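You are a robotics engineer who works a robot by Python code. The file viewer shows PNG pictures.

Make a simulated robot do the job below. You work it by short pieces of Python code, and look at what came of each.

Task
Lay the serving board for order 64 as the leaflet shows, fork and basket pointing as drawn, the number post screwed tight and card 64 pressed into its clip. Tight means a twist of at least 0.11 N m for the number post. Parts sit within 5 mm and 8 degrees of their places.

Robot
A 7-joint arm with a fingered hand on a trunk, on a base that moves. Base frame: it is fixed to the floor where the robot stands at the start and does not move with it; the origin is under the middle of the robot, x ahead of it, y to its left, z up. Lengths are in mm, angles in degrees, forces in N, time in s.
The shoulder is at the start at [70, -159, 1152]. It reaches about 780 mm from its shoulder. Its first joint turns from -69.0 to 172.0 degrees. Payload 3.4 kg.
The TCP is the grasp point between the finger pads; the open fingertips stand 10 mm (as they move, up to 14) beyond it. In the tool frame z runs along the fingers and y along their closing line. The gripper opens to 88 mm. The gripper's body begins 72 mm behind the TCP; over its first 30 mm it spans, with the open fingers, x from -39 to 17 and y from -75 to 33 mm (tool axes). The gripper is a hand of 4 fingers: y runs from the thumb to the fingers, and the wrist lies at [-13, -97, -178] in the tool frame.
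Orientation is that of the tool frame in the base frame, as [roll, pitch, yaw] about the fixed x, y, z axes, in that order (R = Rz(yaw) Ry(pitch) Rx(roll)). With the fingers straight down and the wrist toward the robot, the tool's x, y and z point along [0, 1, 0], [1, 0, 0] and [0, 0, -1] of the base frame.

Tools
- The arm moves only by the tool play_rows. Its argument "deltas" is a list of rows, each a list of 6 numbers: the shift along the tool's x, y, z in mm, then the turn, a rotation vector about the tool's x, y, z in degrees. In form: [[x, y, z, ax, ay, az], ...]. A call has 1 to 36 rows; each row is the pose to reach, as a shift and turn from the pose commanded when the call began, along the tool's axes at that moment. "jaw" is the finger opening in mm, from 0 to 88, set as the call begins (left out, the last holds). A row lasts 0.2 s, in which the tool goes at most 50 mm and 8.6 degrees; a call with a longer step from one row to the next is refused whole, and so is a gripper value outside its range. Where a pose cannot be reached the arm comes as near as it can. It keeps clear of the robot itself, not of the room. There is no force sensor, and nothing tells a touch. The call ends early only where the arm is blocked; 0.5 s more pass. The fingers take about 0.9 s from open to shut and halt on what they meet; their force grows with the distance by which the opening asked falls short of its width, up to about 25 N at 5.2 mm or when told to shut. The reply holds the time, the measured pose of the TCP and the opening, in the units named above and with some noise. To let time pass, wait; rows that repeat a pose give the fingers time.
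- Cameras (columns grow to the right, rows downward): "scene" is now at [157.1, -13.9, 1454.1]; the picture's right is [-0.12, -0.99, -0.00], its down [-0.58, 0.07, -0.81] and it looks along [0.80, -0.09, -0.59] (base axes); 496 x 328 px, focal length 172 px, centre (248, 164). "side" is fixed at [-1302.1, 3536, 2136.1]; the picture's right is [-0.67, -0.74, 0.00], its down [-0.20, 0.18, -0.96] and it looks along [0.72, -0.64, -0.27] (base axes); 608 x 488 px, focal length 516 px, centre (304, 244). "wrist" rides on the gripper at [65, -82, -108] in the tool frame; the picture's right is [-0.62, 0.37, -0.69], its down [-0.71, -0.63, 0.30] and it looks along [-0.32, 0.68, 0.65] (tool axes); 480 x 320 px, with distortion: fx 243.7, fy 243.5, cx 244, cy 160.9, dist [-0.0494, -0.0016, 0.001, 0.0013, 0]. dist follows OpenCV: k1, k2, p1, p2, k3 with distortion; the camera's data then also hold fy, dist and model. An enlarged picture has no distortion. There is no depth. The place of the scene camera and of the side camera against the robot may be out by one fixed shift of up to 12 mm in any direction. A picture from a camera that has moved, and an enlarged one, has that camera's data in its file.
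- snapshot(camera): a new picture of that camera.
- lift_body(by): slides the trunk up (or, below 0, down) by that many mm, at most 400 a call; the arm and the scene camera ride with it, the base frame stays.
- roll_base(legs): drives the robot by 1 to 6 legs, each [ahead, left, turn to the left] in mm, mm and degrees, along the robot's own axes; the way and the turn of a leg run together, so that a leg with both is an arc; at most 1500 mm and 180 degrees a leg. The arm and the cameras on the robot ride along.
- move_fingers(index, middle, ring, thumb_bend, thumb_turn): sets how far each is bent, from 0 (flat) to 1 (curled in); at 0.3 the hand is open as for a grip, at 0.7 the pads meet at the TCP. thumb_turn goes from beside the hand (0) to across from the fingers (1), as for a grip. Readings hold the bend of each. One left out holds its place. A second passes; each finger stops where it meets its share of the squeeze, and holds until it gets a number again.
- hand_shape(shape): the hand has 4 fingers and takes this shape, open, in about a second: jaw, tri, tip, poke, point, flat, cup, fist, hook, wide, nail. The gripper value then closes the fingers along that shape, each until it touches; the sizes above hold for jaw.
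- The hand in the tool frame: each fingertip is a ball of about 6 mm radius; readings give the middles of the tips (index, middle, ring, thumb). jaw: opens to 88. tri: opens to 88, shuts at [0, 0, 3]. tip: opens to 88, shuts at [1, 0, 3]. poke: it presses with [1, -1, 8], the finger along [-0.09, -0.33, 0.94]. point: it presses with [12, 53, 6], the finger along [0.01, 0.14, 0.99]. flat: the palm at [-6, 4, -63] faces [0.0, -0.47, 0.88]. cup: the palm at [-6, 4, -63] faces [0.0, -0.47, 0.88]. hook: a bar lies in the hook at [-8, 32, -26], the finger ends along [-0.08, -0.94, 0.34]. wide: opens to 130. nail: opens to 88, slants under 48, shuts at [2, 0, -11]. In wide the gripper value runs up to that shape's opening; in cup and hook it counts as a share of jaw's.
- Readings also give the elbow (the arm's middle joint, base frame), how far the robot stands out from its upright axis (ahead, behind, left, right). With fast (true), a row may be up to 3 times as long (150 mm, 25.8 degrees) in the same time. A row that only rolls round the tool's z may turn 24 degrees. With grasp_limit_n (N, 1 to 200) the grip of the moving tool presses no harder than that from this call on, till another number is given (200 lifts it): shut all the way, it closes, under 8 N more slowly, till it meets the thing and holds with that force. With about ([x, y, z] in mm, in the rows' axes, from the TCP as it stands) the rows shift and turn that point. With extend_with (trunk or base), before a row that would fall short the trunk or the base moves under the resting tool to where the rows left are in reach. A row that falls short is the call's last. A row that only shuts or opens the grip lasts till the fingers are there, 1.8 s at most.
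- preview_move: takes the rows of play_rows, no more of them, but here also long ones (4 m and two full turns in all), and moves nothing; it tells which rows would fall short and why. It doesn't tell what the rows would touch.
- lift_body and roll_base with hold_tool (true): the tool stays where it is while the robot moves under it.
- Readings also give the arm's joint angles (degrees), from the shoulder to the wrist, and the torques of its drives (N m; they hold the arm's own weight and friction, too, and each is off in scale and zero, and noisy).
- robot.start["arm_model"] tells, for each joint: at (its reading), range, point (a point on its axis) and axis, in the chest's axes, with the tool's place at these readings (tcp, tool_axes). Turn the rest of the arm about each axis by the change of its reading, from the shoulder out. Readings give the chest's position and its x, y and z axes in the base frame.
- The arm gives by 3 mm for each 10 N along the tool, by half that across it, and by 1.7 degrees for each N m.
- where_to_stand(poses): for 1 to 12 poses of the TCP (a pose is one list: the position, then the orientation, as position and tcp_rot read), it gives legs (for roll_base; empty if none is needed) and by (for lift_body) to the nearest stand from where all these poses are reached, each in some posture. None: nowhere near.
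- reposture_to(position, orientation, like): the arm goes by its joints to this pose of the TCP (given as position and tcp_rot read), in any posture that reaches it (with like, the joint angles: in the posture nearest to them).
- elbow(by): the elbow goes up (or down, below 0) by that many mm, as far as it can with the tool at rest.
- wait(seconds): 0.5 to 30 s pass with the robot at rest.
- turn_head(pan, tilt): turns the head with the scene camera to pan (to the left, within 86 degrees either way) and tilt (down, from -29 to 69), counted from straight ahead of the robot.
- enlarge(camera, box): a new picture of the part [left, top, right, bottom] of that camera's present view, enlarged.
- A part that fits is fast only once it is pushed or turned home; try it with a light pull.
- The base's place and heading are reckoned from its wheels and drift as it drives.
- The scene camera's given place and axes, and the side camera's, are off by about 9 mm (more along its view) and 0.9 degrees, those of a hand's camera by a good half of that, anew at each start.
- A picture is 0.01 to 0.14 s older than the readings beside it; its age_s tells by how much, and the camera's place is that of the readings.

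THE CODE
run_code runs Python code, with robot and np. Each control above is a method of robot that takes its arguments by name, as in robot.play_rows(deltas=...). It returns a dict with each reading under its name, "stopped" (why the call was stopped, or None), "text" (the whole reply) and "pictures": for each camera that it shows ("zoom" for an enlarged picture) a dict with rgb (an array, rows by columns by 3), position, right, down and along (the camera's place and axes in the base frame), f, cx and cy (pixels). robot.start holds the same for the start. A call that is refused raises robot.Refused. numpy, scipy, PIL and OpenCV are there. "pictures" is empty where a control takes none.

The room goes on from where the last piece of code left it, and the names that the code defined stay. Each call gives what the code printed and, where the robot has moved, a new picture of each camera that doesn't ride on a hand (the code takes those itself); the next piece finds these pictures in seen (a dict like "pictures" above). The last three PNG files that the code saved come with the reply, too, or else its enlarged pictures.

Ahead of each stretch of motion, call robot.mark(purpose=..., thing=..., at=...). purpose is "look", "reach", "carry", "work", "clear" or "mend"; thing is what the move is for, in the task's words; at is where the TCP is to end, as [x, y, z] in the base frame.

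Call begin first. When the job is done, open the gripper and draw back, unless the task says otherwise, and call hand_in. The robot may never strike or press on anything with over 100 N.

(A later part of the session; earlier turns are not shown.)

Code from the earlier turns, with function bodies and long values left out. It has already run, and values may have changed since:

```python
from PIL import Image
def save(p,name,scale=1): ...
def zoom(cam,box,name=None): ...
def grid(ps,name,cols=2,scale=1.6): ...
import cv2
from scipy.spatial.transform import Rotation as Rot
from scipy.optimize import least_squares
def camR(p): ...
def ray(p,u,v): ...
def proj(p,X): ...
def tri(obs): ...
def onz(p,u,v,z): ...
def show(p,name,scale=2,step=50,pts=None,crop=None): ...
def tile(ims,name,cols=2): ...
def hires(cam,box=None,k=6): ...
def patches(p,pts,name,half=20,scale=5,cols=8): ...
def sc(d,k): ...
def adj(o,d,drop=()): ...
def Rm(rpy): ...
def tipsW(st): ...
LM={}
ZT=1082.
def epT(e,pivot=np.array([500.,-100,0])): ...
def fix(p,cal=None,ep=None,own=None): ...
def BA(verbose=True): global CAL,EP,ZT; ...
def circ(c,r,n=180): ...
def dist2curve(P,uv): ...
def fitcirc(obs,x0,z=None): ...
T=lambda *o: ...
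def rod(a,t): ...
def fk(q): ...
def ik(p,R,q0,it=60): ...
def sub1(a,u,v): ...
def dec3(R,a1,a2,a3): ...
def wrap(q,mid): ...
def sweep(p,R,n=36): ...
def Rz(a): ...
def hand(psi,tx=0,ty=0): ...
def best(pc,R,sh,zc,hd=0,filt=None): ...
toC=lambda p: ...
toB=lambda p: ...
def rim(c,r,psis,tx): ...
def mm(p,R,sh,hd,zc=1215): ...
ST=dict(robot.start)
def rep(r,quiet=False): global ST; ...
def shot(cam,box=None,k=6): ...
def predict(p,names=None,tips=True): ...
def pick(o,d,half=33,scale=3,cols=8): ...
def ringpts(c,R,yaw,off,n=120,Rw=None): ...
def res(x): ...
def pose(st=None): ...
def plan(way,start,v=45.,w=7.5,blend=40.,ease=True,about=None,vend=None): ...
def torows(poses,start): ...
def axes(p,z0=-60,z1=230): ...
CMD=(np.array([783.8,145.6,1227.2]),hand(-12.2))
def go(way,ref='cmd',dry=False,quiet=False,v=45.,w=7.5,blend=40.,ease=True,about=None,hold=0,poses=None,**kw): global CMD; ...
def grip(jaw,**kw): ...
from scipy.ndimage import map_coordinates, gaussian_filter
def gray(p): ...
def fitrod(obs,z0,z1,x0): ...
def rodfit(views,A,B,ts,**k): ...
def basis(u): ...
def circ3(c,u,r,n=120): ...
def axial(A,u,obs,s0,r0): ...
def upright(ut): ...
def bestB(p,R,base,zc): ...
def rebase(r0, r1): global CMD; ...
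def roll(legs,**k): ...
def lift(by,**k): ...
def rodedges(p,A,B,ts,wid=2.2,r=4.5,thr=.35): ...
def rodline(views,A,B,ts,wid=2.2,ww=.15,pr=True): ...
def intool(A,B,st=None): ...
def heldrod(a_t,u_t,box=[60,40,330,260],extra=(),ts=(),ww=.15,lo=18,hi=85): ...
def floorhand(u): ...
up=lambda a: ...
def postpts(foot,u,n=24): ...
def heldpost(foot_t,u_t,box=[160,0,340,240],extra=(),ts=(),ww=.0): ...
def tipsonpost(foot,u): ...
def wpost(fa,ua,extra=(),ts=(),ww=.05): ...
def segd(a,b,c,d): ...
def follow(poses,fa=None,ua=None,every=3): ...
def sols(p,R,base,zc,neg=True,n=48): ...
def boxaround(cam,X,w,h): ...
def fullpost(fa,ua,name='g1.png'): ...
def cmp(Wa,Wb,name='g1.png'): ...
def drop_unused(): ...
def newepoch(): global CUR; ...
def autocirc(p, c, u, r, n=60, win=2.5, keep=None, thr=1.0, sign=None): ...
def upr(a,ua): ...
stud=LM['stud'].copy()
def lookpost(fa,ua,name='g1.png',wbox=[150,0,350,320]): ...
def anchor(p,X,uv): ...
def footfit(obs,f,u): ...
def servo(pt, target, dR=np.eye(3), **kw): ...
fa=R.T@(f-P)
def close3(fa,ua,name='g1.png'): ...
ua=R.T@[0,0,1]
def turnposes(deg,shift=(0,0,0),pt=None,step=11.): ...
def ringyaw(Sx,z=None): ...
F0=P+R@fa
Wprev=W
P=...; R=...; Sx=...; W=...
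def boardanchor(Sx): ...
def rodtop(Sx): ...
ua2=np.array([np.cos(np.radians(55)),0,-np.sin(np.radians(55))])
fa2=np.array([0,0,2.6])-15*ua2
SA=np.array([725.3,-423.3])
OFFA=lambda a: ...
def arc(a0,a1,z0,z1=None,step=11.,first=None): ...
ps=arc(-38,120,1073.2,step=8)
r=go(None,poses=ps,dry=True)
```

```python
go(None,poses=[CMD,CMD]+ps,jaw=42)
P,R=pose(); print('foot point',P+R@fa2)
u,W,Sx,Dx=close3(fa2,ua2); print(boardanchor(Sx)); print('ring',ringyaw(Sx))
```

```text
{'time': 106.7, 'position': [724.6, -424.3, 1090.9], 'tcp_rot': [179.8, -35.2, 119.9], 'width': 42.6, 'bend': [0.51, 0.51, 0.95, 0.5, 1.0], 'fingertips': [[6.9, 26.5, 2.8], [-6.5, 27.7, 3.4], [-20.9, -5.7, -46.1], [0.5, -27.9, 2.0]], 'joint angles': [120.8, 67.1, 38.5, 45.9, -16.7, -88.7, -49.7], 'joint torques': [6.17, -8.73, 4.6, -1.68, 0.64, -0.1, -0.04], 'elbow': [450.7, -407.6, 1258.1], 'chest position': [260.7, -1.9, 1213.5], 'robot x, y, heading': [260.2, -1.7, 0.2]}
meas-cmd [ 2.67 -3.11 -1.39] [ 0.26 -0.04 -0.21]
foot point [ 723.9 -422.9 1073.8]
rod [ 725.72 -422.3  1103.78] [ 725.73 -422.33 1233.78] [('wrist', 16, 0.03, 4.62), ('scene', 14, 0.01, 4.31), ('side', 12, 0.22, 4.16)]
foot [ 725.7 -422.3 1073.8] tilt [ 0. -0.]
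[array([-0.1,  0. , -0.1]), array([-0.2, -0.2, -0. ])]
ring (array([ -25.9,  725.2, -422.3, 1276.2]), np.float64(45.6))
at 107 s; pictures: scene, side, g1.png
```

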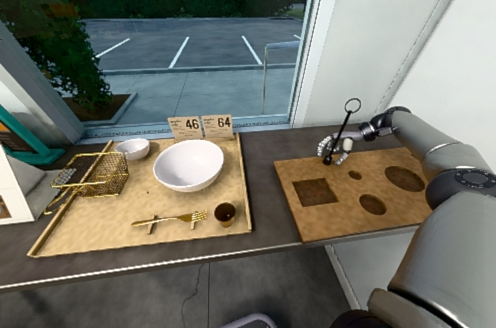

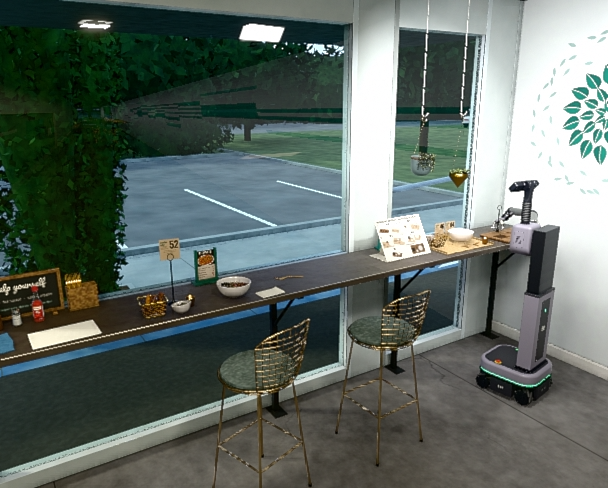

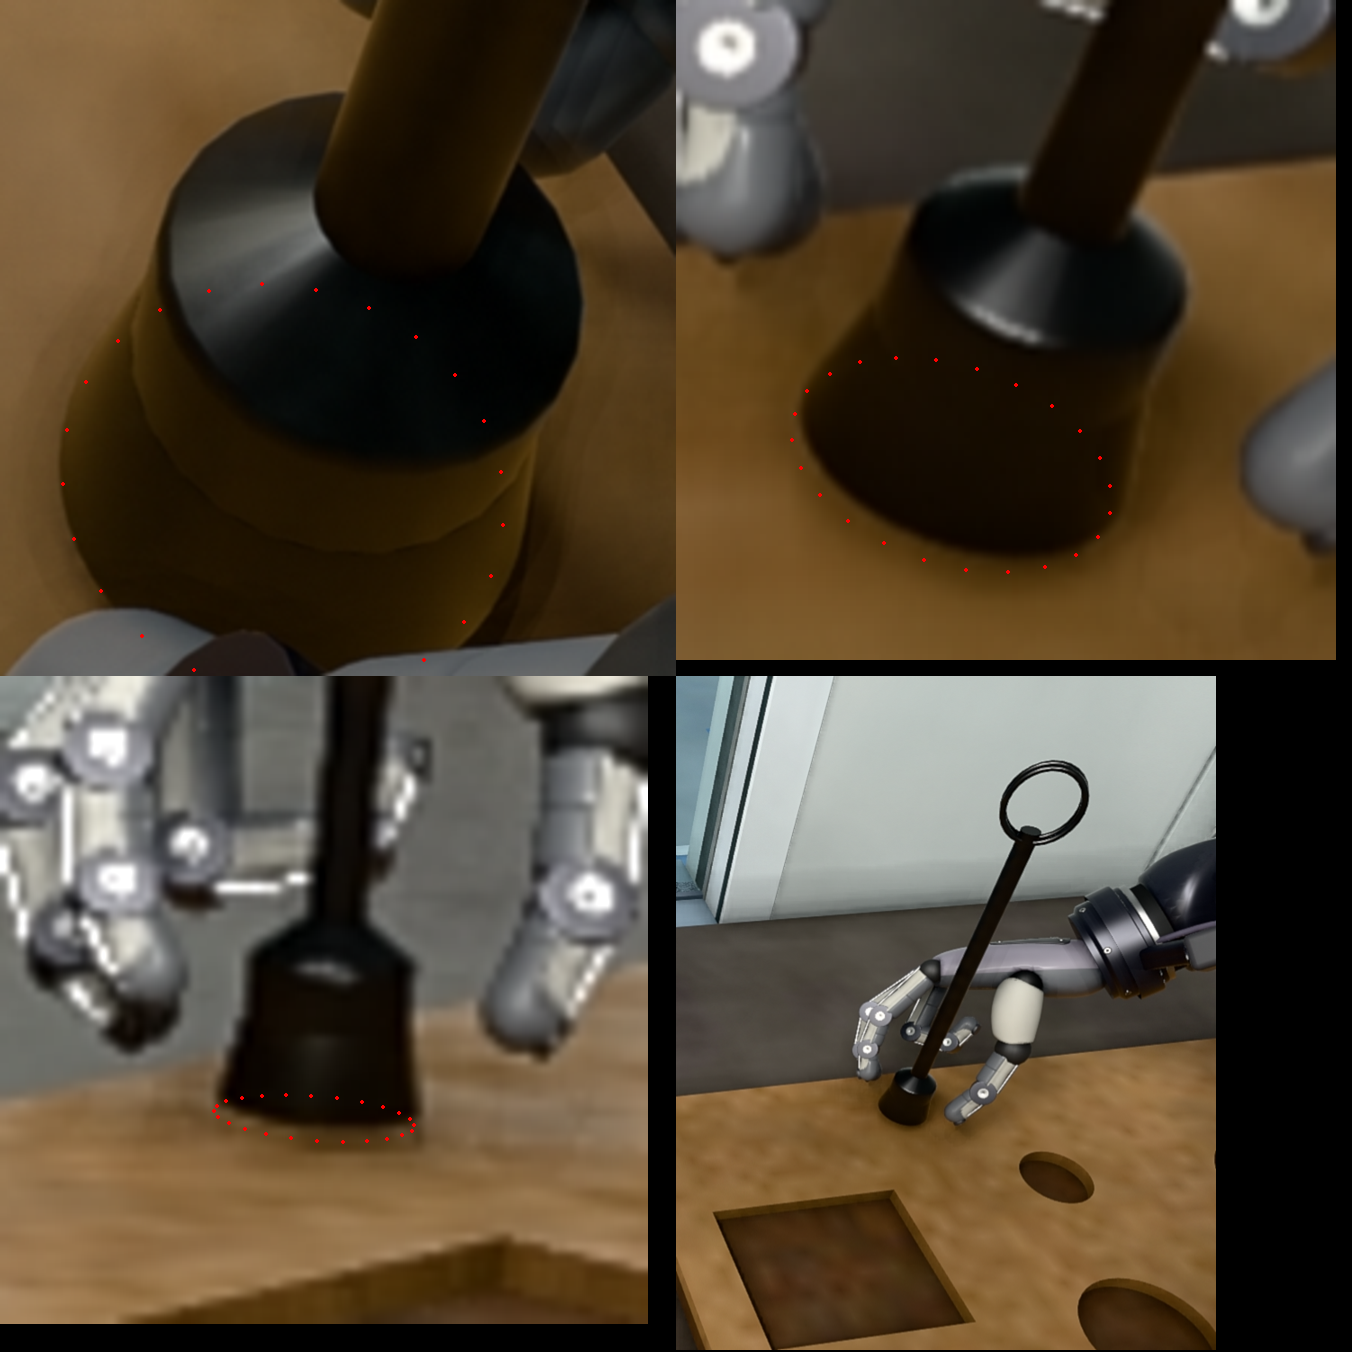

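```python
SA=np.array([725.4,-423.]); OFFA=lambda a:np.array([np.interp(a,[-36,36,102,120],v) for v in([-.3,2,3.5,2.7],[-4,-3.8,-3.4,-3.1],[0,-.5,-1.6,-1.4])])
def ringshot():
    Sx=shot('scene',[290,80,385,215]); boardanchor(Sx); x,sc_=ringyaw(Sx)
    with np.printoptions(precision=2): print('ring yaw, centre',x,sc_)
    return Sx
def stroke(z,force,a0=120,a1=-34):
    c=(np.r_[SA,z]-OFFA(a0)-upr(a0,ua2)@fa2,upr(a0,ua2))
    go(None,poses=[c],jaw=0,grasp_limit_n=force,quiet=True); print('closed',ST['width'],ST['fingertips'])
    ps=arc(a0,a1,z,z-.6,step=8.2); r=go(None,poses=ps,dry=True); assert 'every row' in r['text']
    go(None,poses=ps); P,R=pose(); print('foot point',P+R@fa2)
def back(z,a0=-34,a1=120):
    go(None,poses=[CMD,CMD]+arc(a0,a1,z,step=8.2),jaw=40,quiet=True); P,R=pose(); print('foot point',P+R@fa2)
stroke(1072.6,15)
Sx=ringshot(); W=shot('wrist',[150,100,350,320],4); tile([show(W,None,.8,0,axes(W)),show(Sx,None,.9,0)],'g1.png')
```

```text
meas-cmd [ 3.05 -2.61 -0.93] [ 0.21  0.03 -0.26]
closed 27.0 [[7.1, 18.8, 2.5], [-6.3, 17.6, 2.8], [-20.9, -5.7, -46.1], [0.4, -19.8, 2.5]]
20 rows; every row is in reach
fingertips at the last pose, as now bent (base frame): [[723.0, -441.0, 1089.0], [715.0, -433.0, 1081.0], [695.0, -392.0, 1114.0], [740.0, -406.0, 1086.0]]
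{'time': 112.1, 'position': [725.8, -424.1, 1090.7], 'tcp_rot': [-179.9, -35.5, -34.3], 'width': 18.6, 'bend': [0.63, 0.61, 1.0, 0.6, 1.0], 'fingertips': [[7.4, 14.0, 3.2], [-7.3, 16.5, 2.7], [-22.0, -4.4, -55.1], [-0.9, -16.3, 2.9]], 'joint angles': [131.6, 69.5, 43.9, 109.6, -122.1, -105.2, 168.2], 'joint torques': [4.48, -9.06, 5.8, 0.92, 0.78, 0.92, -0.15], 'elbow': [432.2, -414.0, 1271.7], 'chest position': [257.3, -3.6, 1212.7], 'robot x, y, heading': [260.2, -1.7, 0.2]}
meas-cmd [ 1.4  -5.93  1.56] [-0.21 -0.46 -0.24]
foot point [ 727.2 -425.  1073.6]
ring yaw, centre [  -0.21  724.8  -422.26 1275.87] 21.9
at 112 s; pictures: scene, side, g1.png
```

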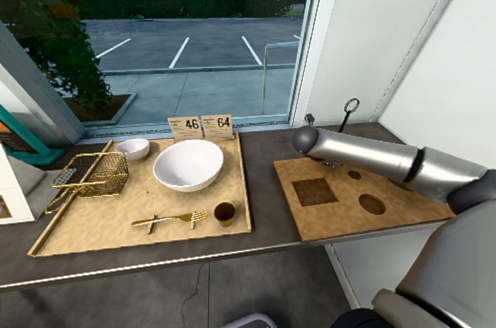

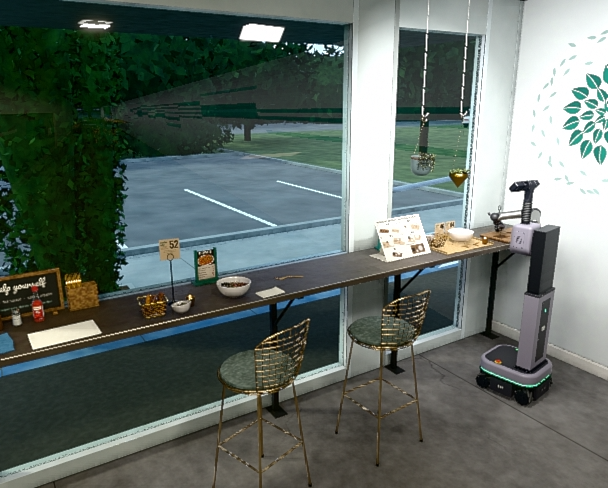

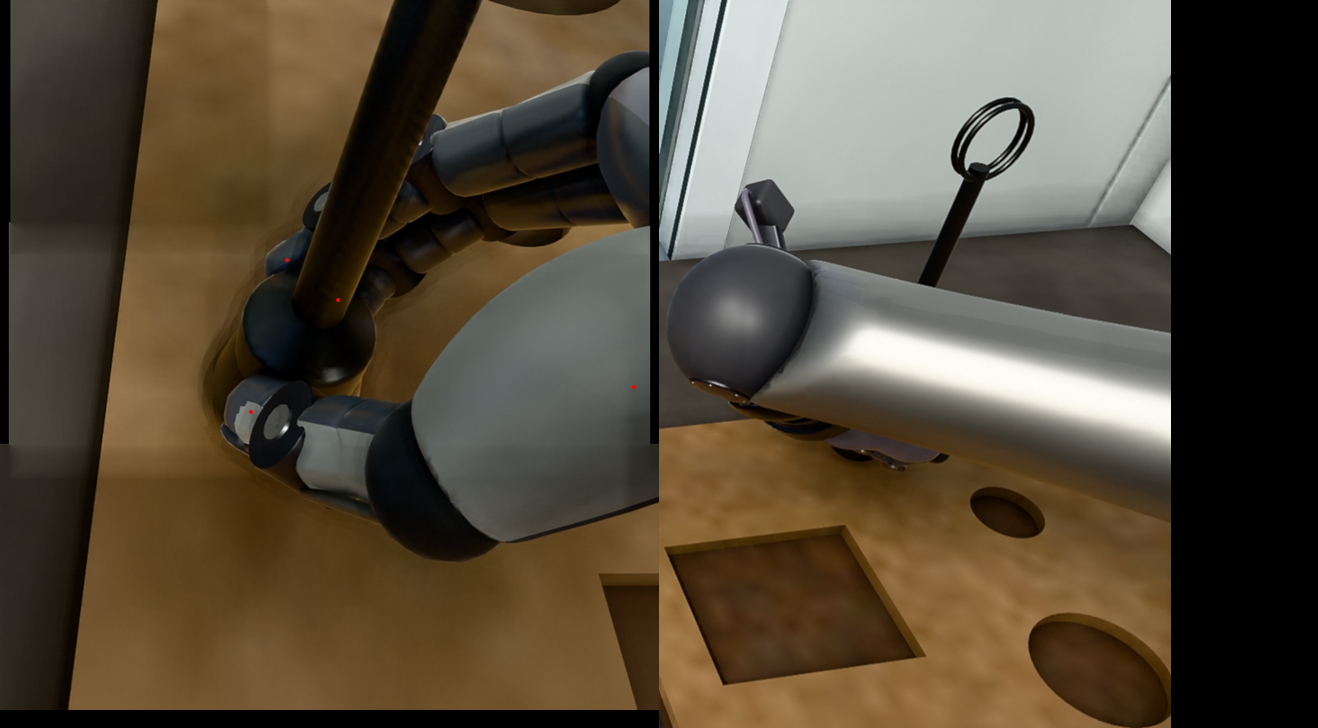

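```python
OFFA=lambda a:np.array([np.interp(a,[-36,36,102,120],v) for v in([1.,2,3.5,2.9],[-5.3,-4.2,-3.4,-2.9],[1,-.2,-1.6,-1.2])])
def stroke(z,force,a0=120,a1=-34):
    grip(0,grasp_limit_n=force,quiet=True); print('closed',ST['width'],ST['fingertips'])
    ps=arc(a0,a1,z,z-.5,step=8.2); r=go(None,poses=ps,dry=True); assert 'every row' in r['text']
    go(None,poses=ps); P,R=pose(); print('foot point',P+R@fa2)
back(1072.2); Sx0=ringshot()
stroke(1072.2,15)
Sx=ringshot(); W=shot('wrist',[150,100,350,320],4); tile([show(W,None,.8,0,axes(W)),show(Sx0,None,.9,0),show(Sx,None,.9,0)],'g1.png',3)
```

```text
meas-cmd [ 3.95 -4.41 -0.63] [ 0.04 -0.07  0.04]
foot point [ 726.5 -424.5 1072.8]
ring yaw, centre [  -0.64  724.76 -422.28 1275.95] 21.1
meas-cmd [ 3.95 -4.51 -0.83] [-0.04  0.07 -0.04]
closed 19.8 [[8.4, 14.2, 2.6], [-6.9, 15.9, 2.7], [-20.8, -5.8, -49.6], [-0.1, -17.3, 1.9]]
20 rows; every row is in reach
fingertips at the last pose, as now bent (base frame): [[725.0, -436.0, 1089.0], [714.0, -430.0, 1080.0], [691.0, -389.0, 1116.0], [737.0, -407.0, 1085.0]]
{'time': 124.2, 'position': [723.6, -423.3, 1088.8], 'tcp_rot': [179.9, -35.5, -33.8], 'width': 18.7, 'bend': [0.62, 0.61, 1.0, 0.62, 1.0], 'fingertips': [[7.0, 14.6, 3.8], [-7.5, 16.2, 3.8], [-21.6, -2.1, -55.1], [0.3, -16.2, 1.2]], 'joint angles': [131.4, 69.8, 43.7, 110.2, -122.6, -104.9, 168.5], 'joint torques': [4.12, -8.48, 5.29, 1.11, 1.06, 0.67, -0.22], 'elbow': [431.8, -412.9, 1277.3], 'chest position': [259.3, -3.1, 1217.6], 'robot x, y, heading': [260.2, -1.7, 0.2]}
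meas-cmd [ 0.46 -6.4   0.94] [-0.35 -0.37  0.14]
foot point [ 724.9 -424.2 1071.7]
ring yaw, centre [  25.84  725.3  -421.93 1275.08] 26.5
at 124 s; pictures: scene, side, g1.png
```

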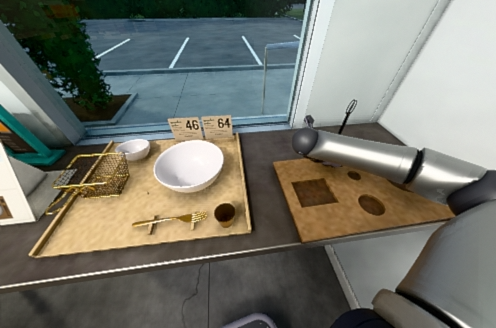

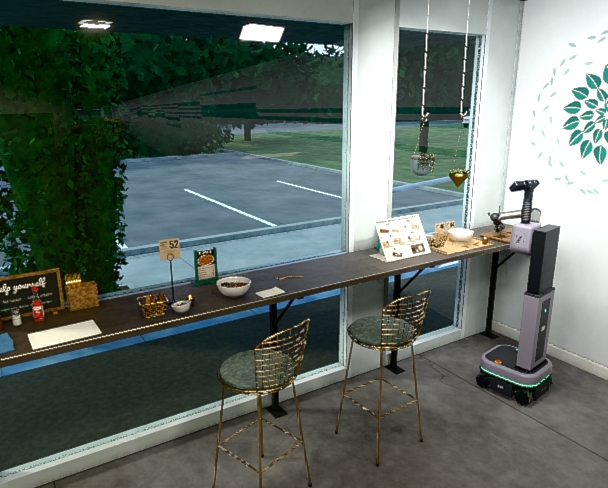

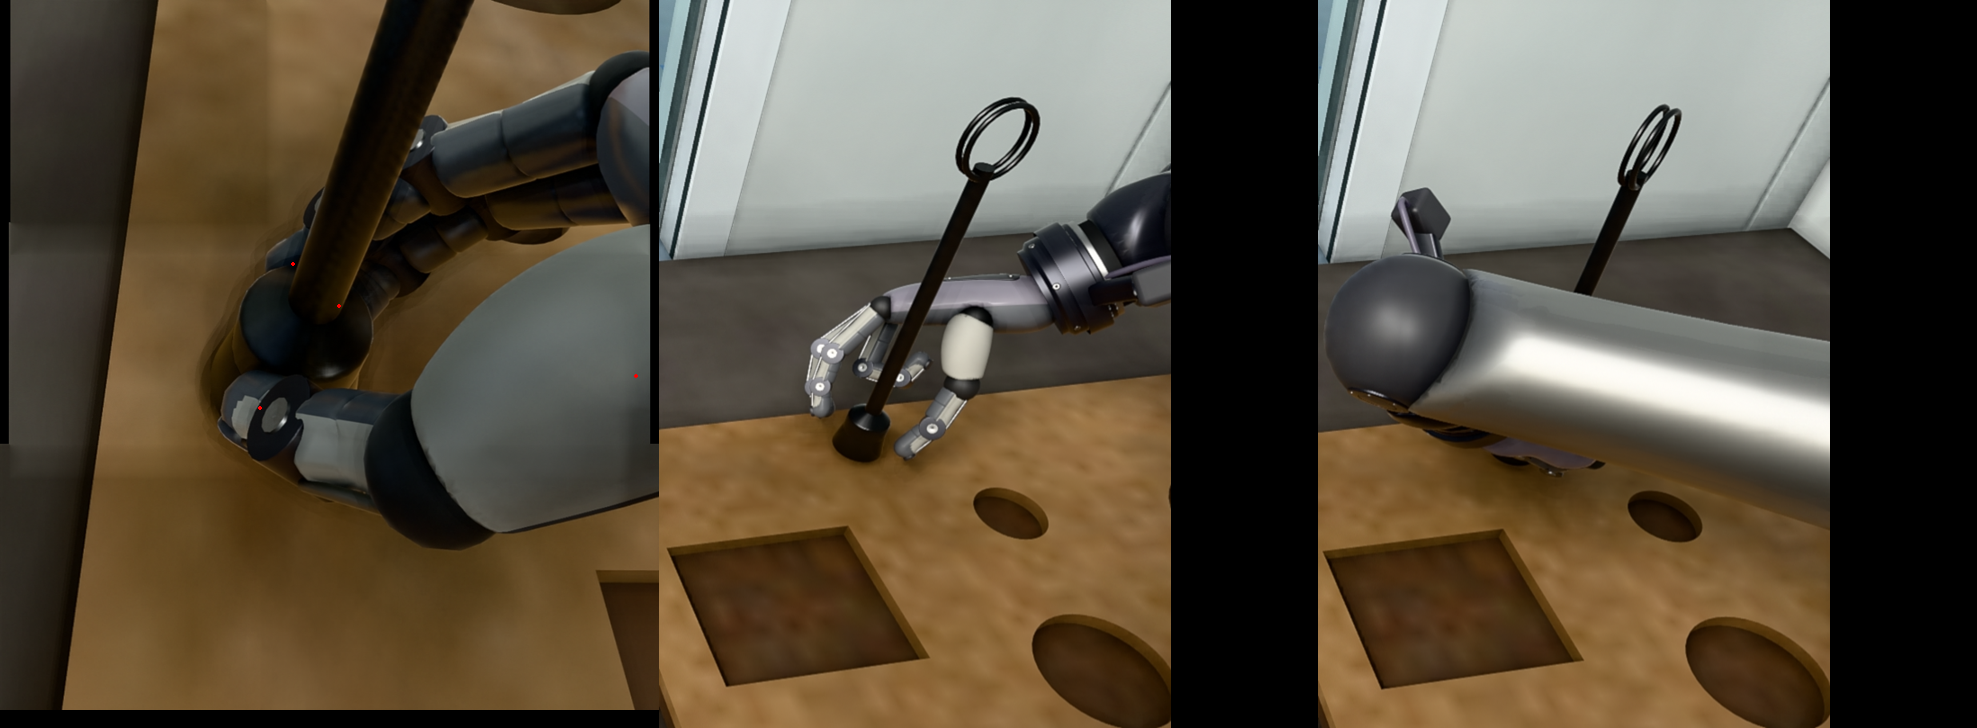

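```python
back(1071.8); Sx0=ringshot()
stroke(1071.8,15,120,60)
Sx=ringshot(); W=shot('wrist',[150,100,350,320],4); tile([show(W,None,.8,0,axes(W)),show(Sx0,None,.9,0),show(Sx,None,.9,0)],'g1.png',3)
```

```text
meas-cmd [ 2.55 -3.91 -1.63] [ 0.21 -0.16  0.03]
foot point [ 725.1 -423.9 1071.4]
ring yaw, centre [  25.82  725.04 -422.1  1275.43] 25.4
meas-cmd [ 2.85 -3.51 -1.43] [ 0.16 -0.28  0.07]
closed 18.5 [[8.2, 13.6, 3.4], [-8.0, 15.7, 2.9], [-20.7, -5.3, -51.2], [0.2, -16.6, 1.9]]
9 rows; every row is in reach
fingertips at the last pose, as now bent (base frame): [[740.0, -423.0, 1090.0], [736.0, -435.0, 1081.0], [697.0, -461.0, 1118.0], [711.0, -414.0, 1086.0]]
{'time': 134.4, 'position': [724.3, -425.6, 1089.2], 'tcp_rot': [179.4, -35.0, 60.2], 'width': 18.3, 'bend': [0.63, 0.62, 1.0, 0.6, 1.0], 'fingertips': [[8.2, 13.6, 3.4], [-7.1, 15.5, 2.5], [-21.4, -4.0, -55.3], [0.2, -16.6, 1.9]], 'joint angles': [143.7, 109.2, 51.8, 102.7, -94.1, -57.6, 38.3], 'joint torques': [2.44, -11.66, 5.69, 2.59, 0.67, 0.34, 0.11], 'elbow': [306.4, -430.4, 1147.4], 'chest position': [258.9, -3.8, 1217.2], 'robot x, y, heading': [260.2, -1.7, 0.2]}
meas-cmd [ 2.19 -5.22  0.06] [-0.24 -0.43 -0.14]
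foot point [ 725.2 -424.4 1072.1]
ring yaw, centre [ -23.08  725.1  -422.27 1274.86] 36.7
at 134 s; pictures: scene, side, g1.png
```

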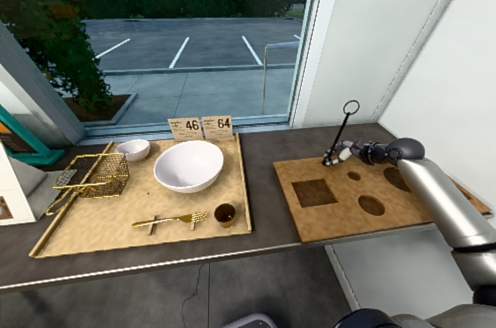

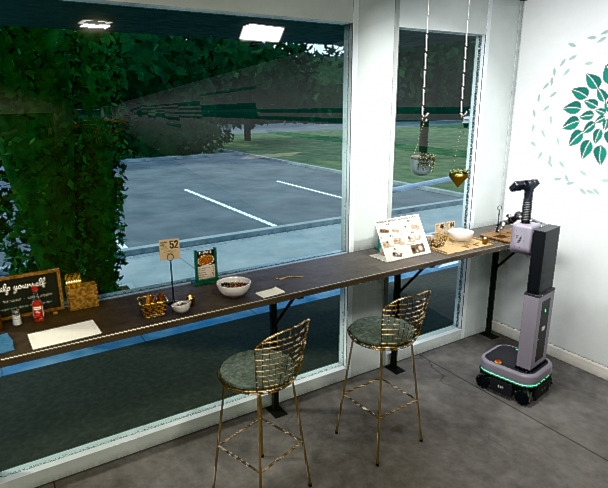

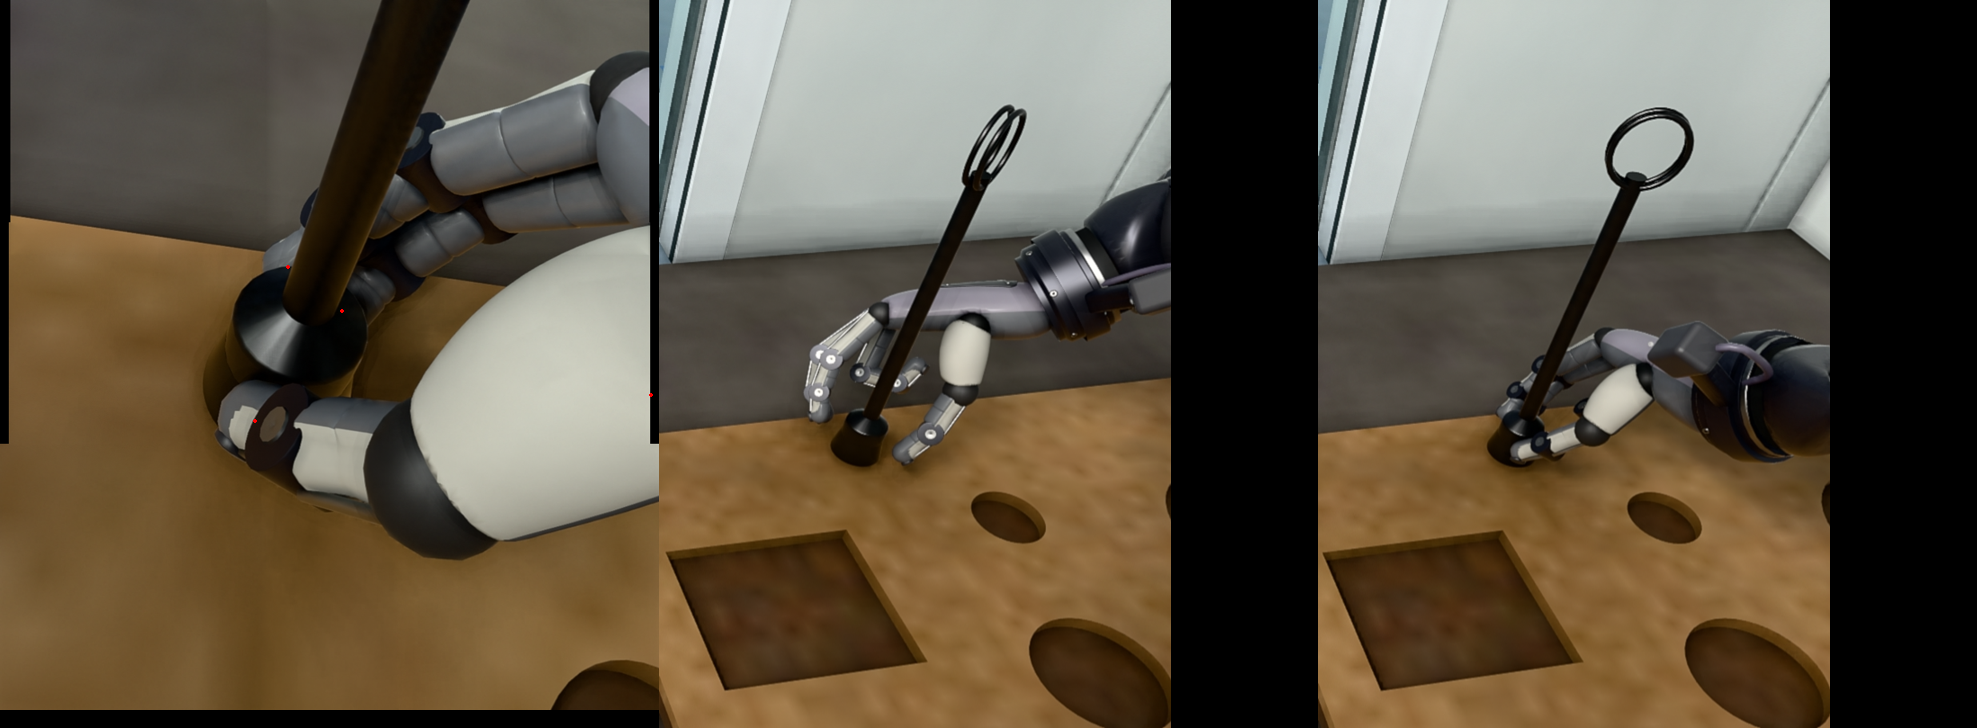

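```python
from scipy.optimize import minimize
def ringyaw(Sx,a0=None,vis=None):
    q=fix(Sx); c0=np.r_[stud[:2],ZT+204]; u0,v0=proj(q,c0)[0].astype(int); h=70
    g=Sx['rgb'][v0-h:v0+h,u0-h:u0+h].astype(float).mean(2); bg=cv2.medianBlur(cv2.dilate(g.astype(np.uint8),np.ones((25,25),np.uint8)),15).astype(float); m=np.clip((.85-g/bg)/.45,0,1)
    k=q['f']/((c0-q['position'])@q['along']); S_=4
    def render(x):
        im=np.zeros((2*h*S_,2*h*S_),np.uint8); c=np.r_[c0[0]+x[1]*.82,c0[1]+x[1]*.57,c0[2]+x[2]]
        for o in(-x[4],x[4]):
            uv=(proj(q,ringpts(c,x[3],x[0],o,60))-[u0-h,v0-h]+.5)*S_-.5; cv2.polylines(im,[np.round(uv*16).astype(np.int32)],True,255,int(round(2.9*k*S_)),cv2.LINE_AA,4)
        return cv2.GaussianBlur(cv2.resize(im,(2*h,2*h),interpolation=cv2.INTER_AREA).astype(float)/255,(0,0),.8)
    wt=np.ones_like(m); uv=proj(q,[c0+[0,0,-13],c0+[0,0,-60]])-[u0-h,v0-h]; cv2.line(wt,tuple(uv[0].astype(int).tolist()),tuple(uv[1].astype(int).tolist()),0,int(14*k))
    fn=lambda x:(wt*(render(np.r_[x,RG])-m)**2).sum()
    cand=sorted((fn([a,0,dz]),a,dz) for a in(np.arange(-90,90,6) if a0 is None else a0+np.arange(-24,25,6)) for dz in(-1,0,1,2))
    s=minimize(fn,[cand[0][1],0,cand[0][2]],method='Nelder-Mead',options=dict(initial_simplex=np.array([cand[0][1],0,cand[0][2]])+np.r_[np.zeros((1,3)),np.diag([3,.5,.5])],xatol=.05,fatol=.05))
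    if vis is not None: vis.append(Image.fromarray((255*np.stack([m,render(np.r_[s.x,RG]),m*0],-1)).astype(np.uint8)).resize((560,560)))
    return s.x+[0,0,c0[2]],round(s.fun,1)
RG=np.array([18.3,2.35]); vis=[]
for p in (Sx0,Sx): print(ringyaw(p,vis=vis))
tile(vis,'g1.png')
```

```text
(array([  25. ,   -0.2, 1275.7]), np.float64(301.6))
(array([ -22.3,   -0.2, 1275.5]), np.float64(533.8))
at 134 s; pictures: g1.png
```

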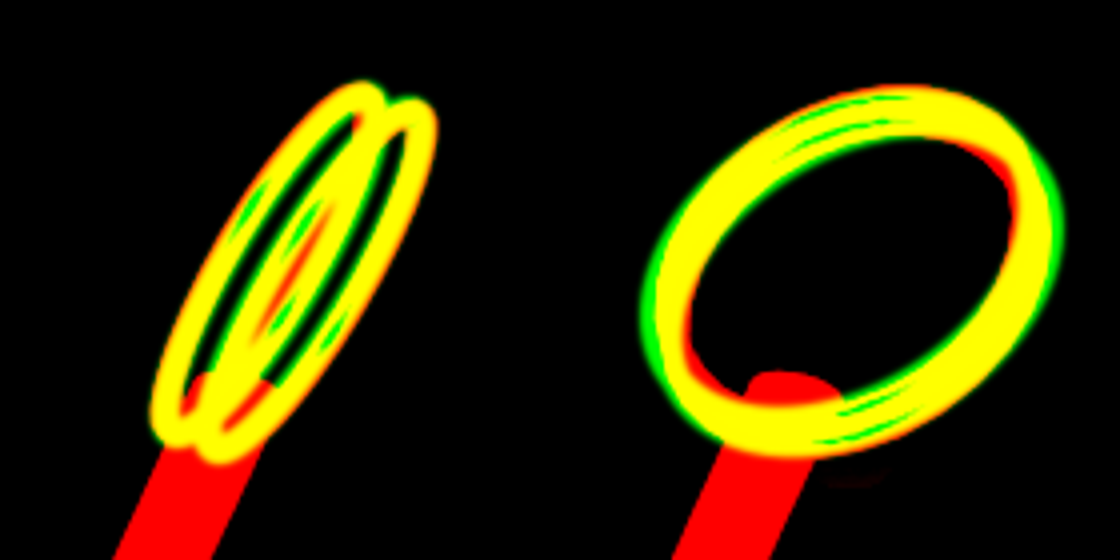

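```python
def ovalpts(c,a,b,yaw,off,n=60):
    t=np.linspace(0,2*np.pi,n,endpoint=False); return np.c_[np.full(n,off),a*np.cos(t),b*np.sin(t)]@Rz(yaw).T+c
def ringprep(Sx):
    q=fix(Sx); c0=np.r_[stud[:2],ZT+204]; u0,v0=proj(q,c0)[0].astype(int); h=70
    g=Sx['rgb'][v0-h:v0+h,u0-h:u0+h].astype(float).mean(2); bg=cv2.medianBlur(cv2.dilate(g.astype(np.uint8),np.ones((25,25),np.uint8)),15).astype(float); m=np.clip((.95-g/bg)/.75,0,1)
    k=q['f']/((c0-q['position'])@q['along']); yy,xx=np.mgrid[0:2*h,0:2*h]; from scipy.spatial import cKDTree; pix=np.c_[xx.ravel(),yy.ravel()]
    def render(x,G):
        c=np.r_[c0[0]+x[1]*.82,c0[1]+x[1]*.57,c0[2]+x[2]]; uv=np.vstack([proj(q,ovalpts(c,G[0],G[1],x[0],o,500)) for o in(-G[2],G[2])])-[u0-h,v0-h]
        d=cKDTree(uv).query(pix,distance_upper_bound=12)[0].clip(0,12).reshape(2*h,2*h); return np.clip((G[3]*k-d)/2.2+.5,0,1)
    wt=np.ones_like(m); uv=proj(q,[c0+[0,0,-15],c0+[0,0,-60]])-[u0-h,v0-h]; cv2.line(wt,tuple(uv[0].astype(int).tolist()),tuple(uv[1].astype(int).tolist()),0,int(14*k))
    return m,wt,render
pp=[ringprep(p) for p in(Sx0,Sx)]
s=least_squares(lambda x:np.concatenate([(w*(r(x[4+3*i:7+3*i],x[:4])-m)).ravel() for i,(m,w,r) in enumerate(pp)]),[17,18.5,2.3,1.3,25,0,1,-30,0,1],diff_step=None,x_scale=[1,1,.3,.3,3,1,1,3,1,1])
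with np.printoptions(precision=2): print(s.x,s.cost)
RG=s.x[:4]
tile([Image.fromarray((255*np.stack([m,r(s.x[4+3*i:7+3*i],RG),m*0],-1)).astype(np.uint8)).resize((560,560)) for i,(m,w,r) in enumerate(pp)],'g1.png')
def ringyaw(Sx,a0=None):
    m,w,r=ringprep(Sx); f=lambda x:(w*(r(x,RG)-m)).ravel()
    c=min((np.square(f([a,0,1.])).sum(),a) for a in(np.arange(-90,90,6) if a0 is None else a0+np.arange(-30,31,6)))
    s=least_squares(f,[c[1],0,1.],x_scale=[3,1,1]); return s.x+[0,0,ZT+204],round(s.cost,1)
```

```text
[ 16.32  18.36   2.78   1.51  23.81  -0.23   1.01 -34.2   -0.15   0.81] 116.25602353952262
at 134 s; pictures: g1.png
```

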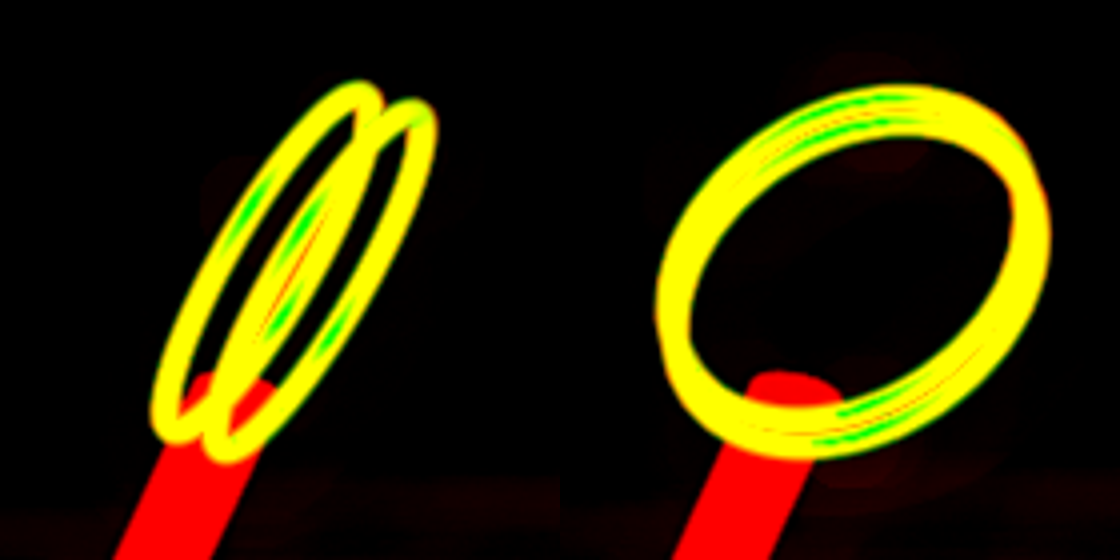

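```python
def ringshot(a0=None):
    Sx=shot('scene',[290,80,385,215]); boardanchor(Sx); x,sc_=ringyaw(Sx,a0)
    with np.printoptions(precision=2): print('ring yaw, lateral, z',x,sc_)
    return Sx
ps=arc(60,-34,1071.5,1071.2,step=8.2); go(None,poses=ps); P,R=pose(); print('foot point',P+R@fa2)
Sx=ringshot(); W=shot('wrist',[150,100,350,320],4); tile([show(W,None,.8,0,axes(W)),show(Sx,None,.9,0)],'g1.png',3)
```

```text
{'time': 137.5, 'position': [723.7, -423.1, 1089.0], 'tcp_rot': [-179.8, -35.5, -34.3], 'width': 18.9, 'bend': [0.62, 0.61, 1.0, 0.59, 1.0], 'fingertips': [[7.1, 15.6, 2.7], [-7.4, 16.0, 3.1], [-21.4, -4.0, -55.3], [1.4, -15.8, 2.2]], 'joint angles': [132.5, 69.3, 42.0, 110.2, -121.8, -104.5, 169.3], 'joint torques': [4.85, -9.33, 6.19, 0.74, 0.55, 0.95, -0.08], 'elbow': [429.0, -410.4, 1278.1], 'chest position': [258.2, -2.9, 1216.2], 'robot x, y, heading': [260.2, -1.7, 0.2]}
meas-cmd [ 0.56 -6.2   1.64] [-0.15 -0.51 -0.18]
foot point [ 725.1 -424.  1071.9]
ring yaw, lateral, z [  49.83   -0.03 1275.12] 41.4
at 138 s; pictures: scene, side, g1.png
```

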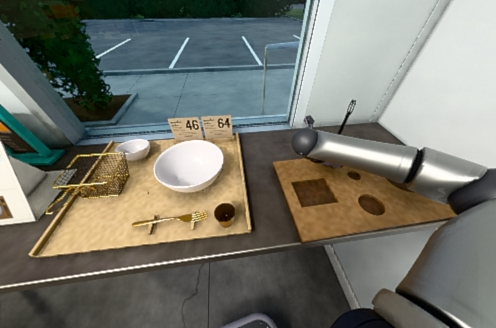

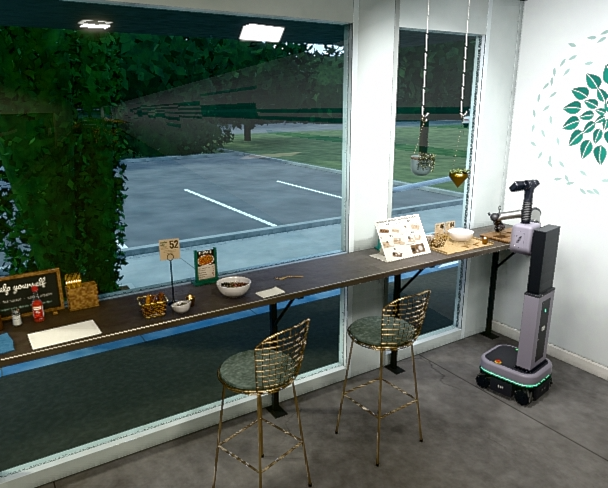

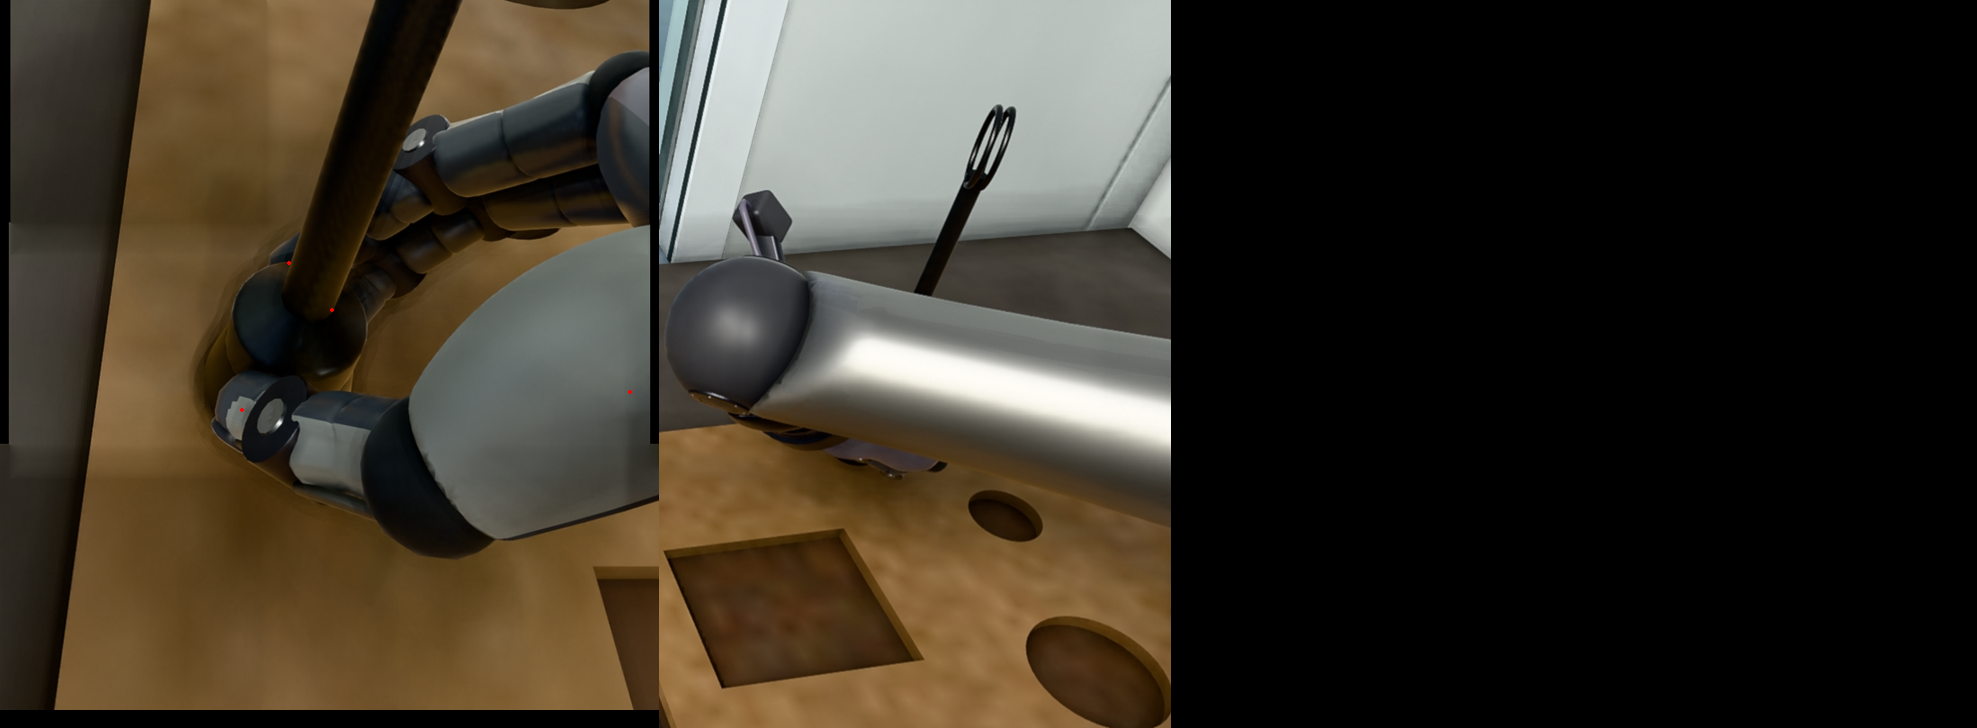

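```python
back(1071.4); Sx0=ringshot(50)
stroke(1071.4,15,120,50)
Sx=ringshot(-15); W=shot('wrist',[150,100,350,320],4); tile([show(W,None,.8,0,axes(W)),show(Sx0,None,.9,0),show(Sx,None,.9,0)],'g1.png',3)
```

```text
meas-cmd [ 2.85 -3.31  0.77] [ 0.08 -0.14  0.09]
foot point [ 725.4 -423.4 1073.4]
ring yaw, lateral, z [  49.68   -0.24 1275.27] 41.9
meas-cmd [ 2.75 -3.51  0.67] [-0.05 -0.12 -0.16]
closed 18.9 [[7.3, 13.0, 2.9], [-7.1, 15.6, 2.9], [-21.4, -5.0, -53.4], [-0.5, -18.4, 1.8]]
10 rows; every row is in reach
fingertips at the last pose, as now bent (base frame): [[740.0, -426.0, 1089.0], [734.0, -436.0, 1081.0], [690.0, -457.0, 1120.0], [712.0, -411.0, 1086.0]]
{'time': 148.5, 'position': [725.7, -424.6, 1088.2], 'tcp_rot': [179.6, -35.5, 50.3], 'width': 18.5, 'bend': [0.63, 0.62, 1.0, 0.6, 1.0], 'fingertips': [[7.3, 13.0, 2.9], [-7.1, 15.6, 2.9], [-21.1, -3.2, -55.2], [0.4, -17.2, 2.3]], 'joint angles': [142.1, 110.8, 53.1, 108.6, -105.8, -58.0, 54.4], 'joint torques': [1.19, -9.43, 4.53, 1.69, 0.14, -0.19, -0.06], 'elbow': [294.4, -427.3, 1143.8], 'chest position': [259.5, -2.8, 1216.1], 'robot x, y, heading': [260.2, -1.7, 0.2]}
meas-cmd [ 3.58 -4.49 -0.33] [ 0.17 -0.57  0.07]
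foot point [ 726.8 -423.4 1071.1]
ring yaw, lateral, z [ -16.74   -0.23 1275.18] 70.1
at 149 s; pictures: scene, side, g1.png
```

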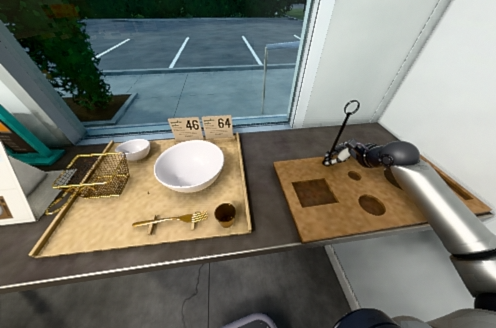

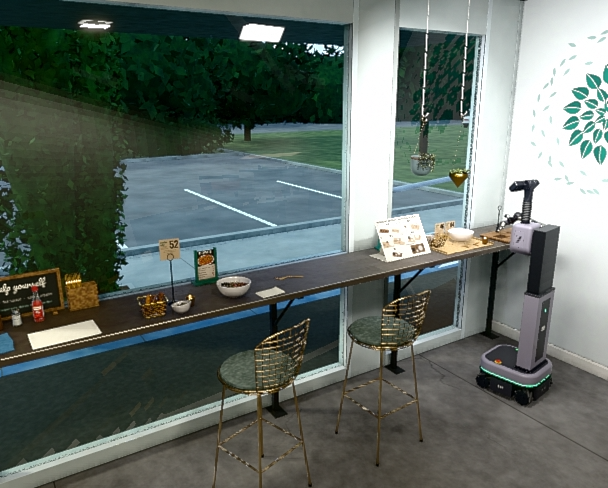

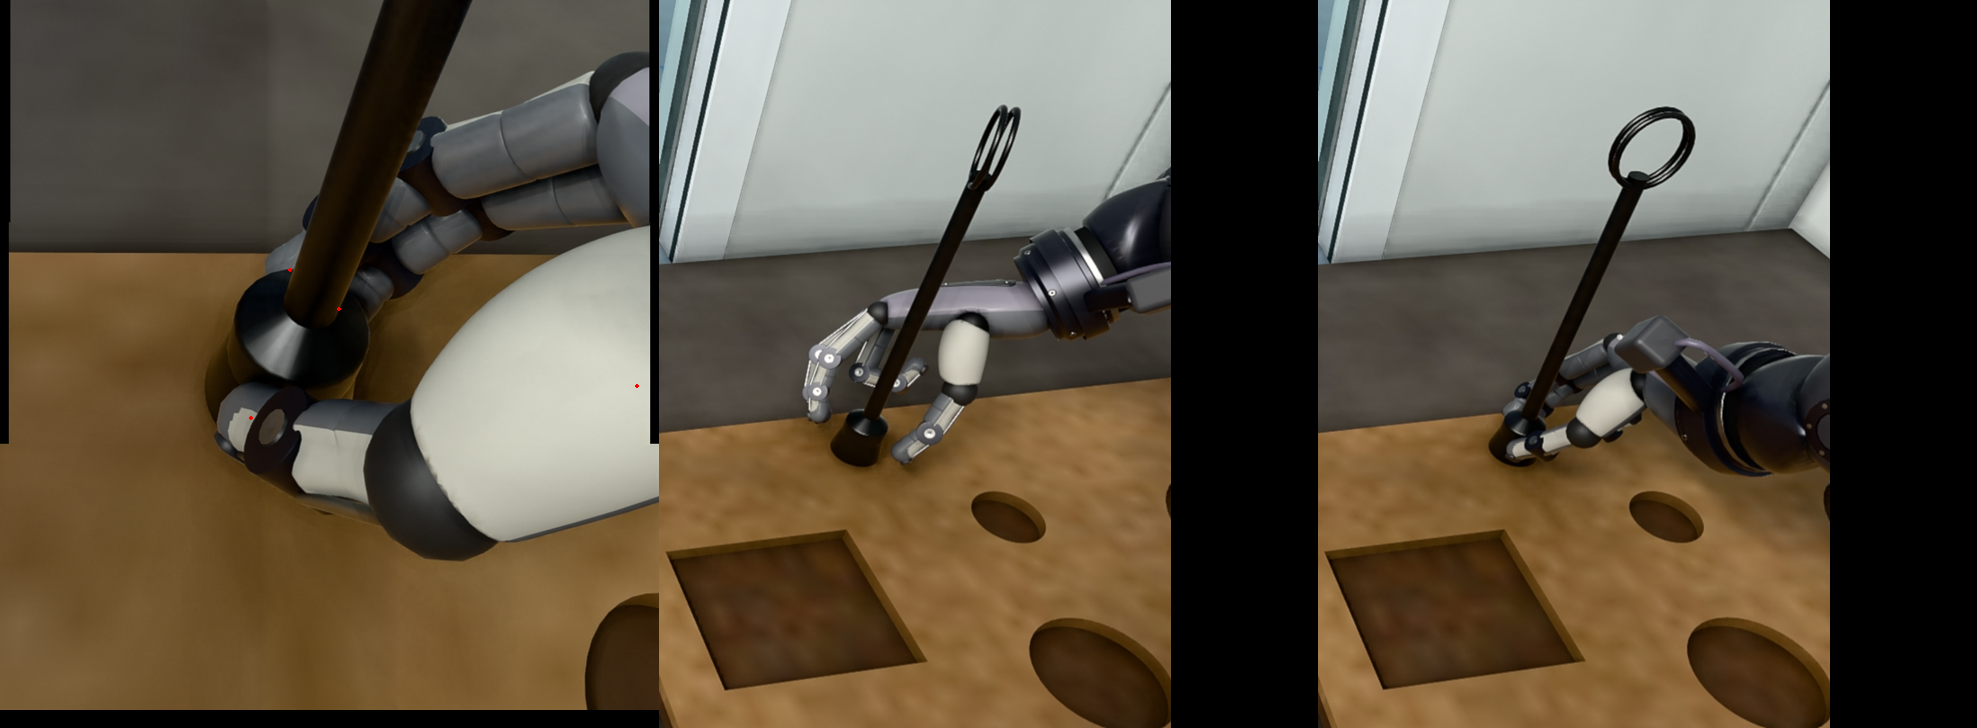

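```python
Sprev=Sx; Wprev=W
go(None,poses=turnposes(-15,(0,0,0),fa2,step=6)); P,R=pose(); print('foot point',P+R@fa2)
Sx=ringshot(-20); W=shot('wrist',[150,100,350,320],4); tile([cmp(Wprev,W,None),cmp(Sprev,Sx,None)],'g1.png',2)
```

```text
{'time': 149.9, 'position': [725.3, -424.5, 1088.2], 'tcp_rot': [179.7, -35.2, 35.2], 'width': 18.7, 'bend': [0.63, 0.62, 1.0, 0.6, 1.0], 'fingertips': [[7.3, 13.0, 2.9], [-7.1, 15.6, 2.9], [-21.1, -3.2, -55.2], [0.4, -17.2, 2.3]], 'joint angles': [140.4, 110.7, 53.0, 116.5, -123.2, -63.2, 79.3], 'joint torques': [1.47, -10.19, 4.56, 1.92, 0.35, -0.09, -0.06], 'elbow': [294.9, -426.6, 1145.6], 'chest position': [260.0, -3.2, 1216.1], 'robot x, y, heading': [260.2, -1.7, 0.2]}
meas-cmd [ 3.44 -4.67 -0.33] [-0.09 -0.3   0.03]
foot point [ 726.6 -423.7 1071.1]
ring yaw, lateral, z [ -32.39   -0.17 1275.09] 70.6
at 150 s; pictures: scene, side, g1.png
```

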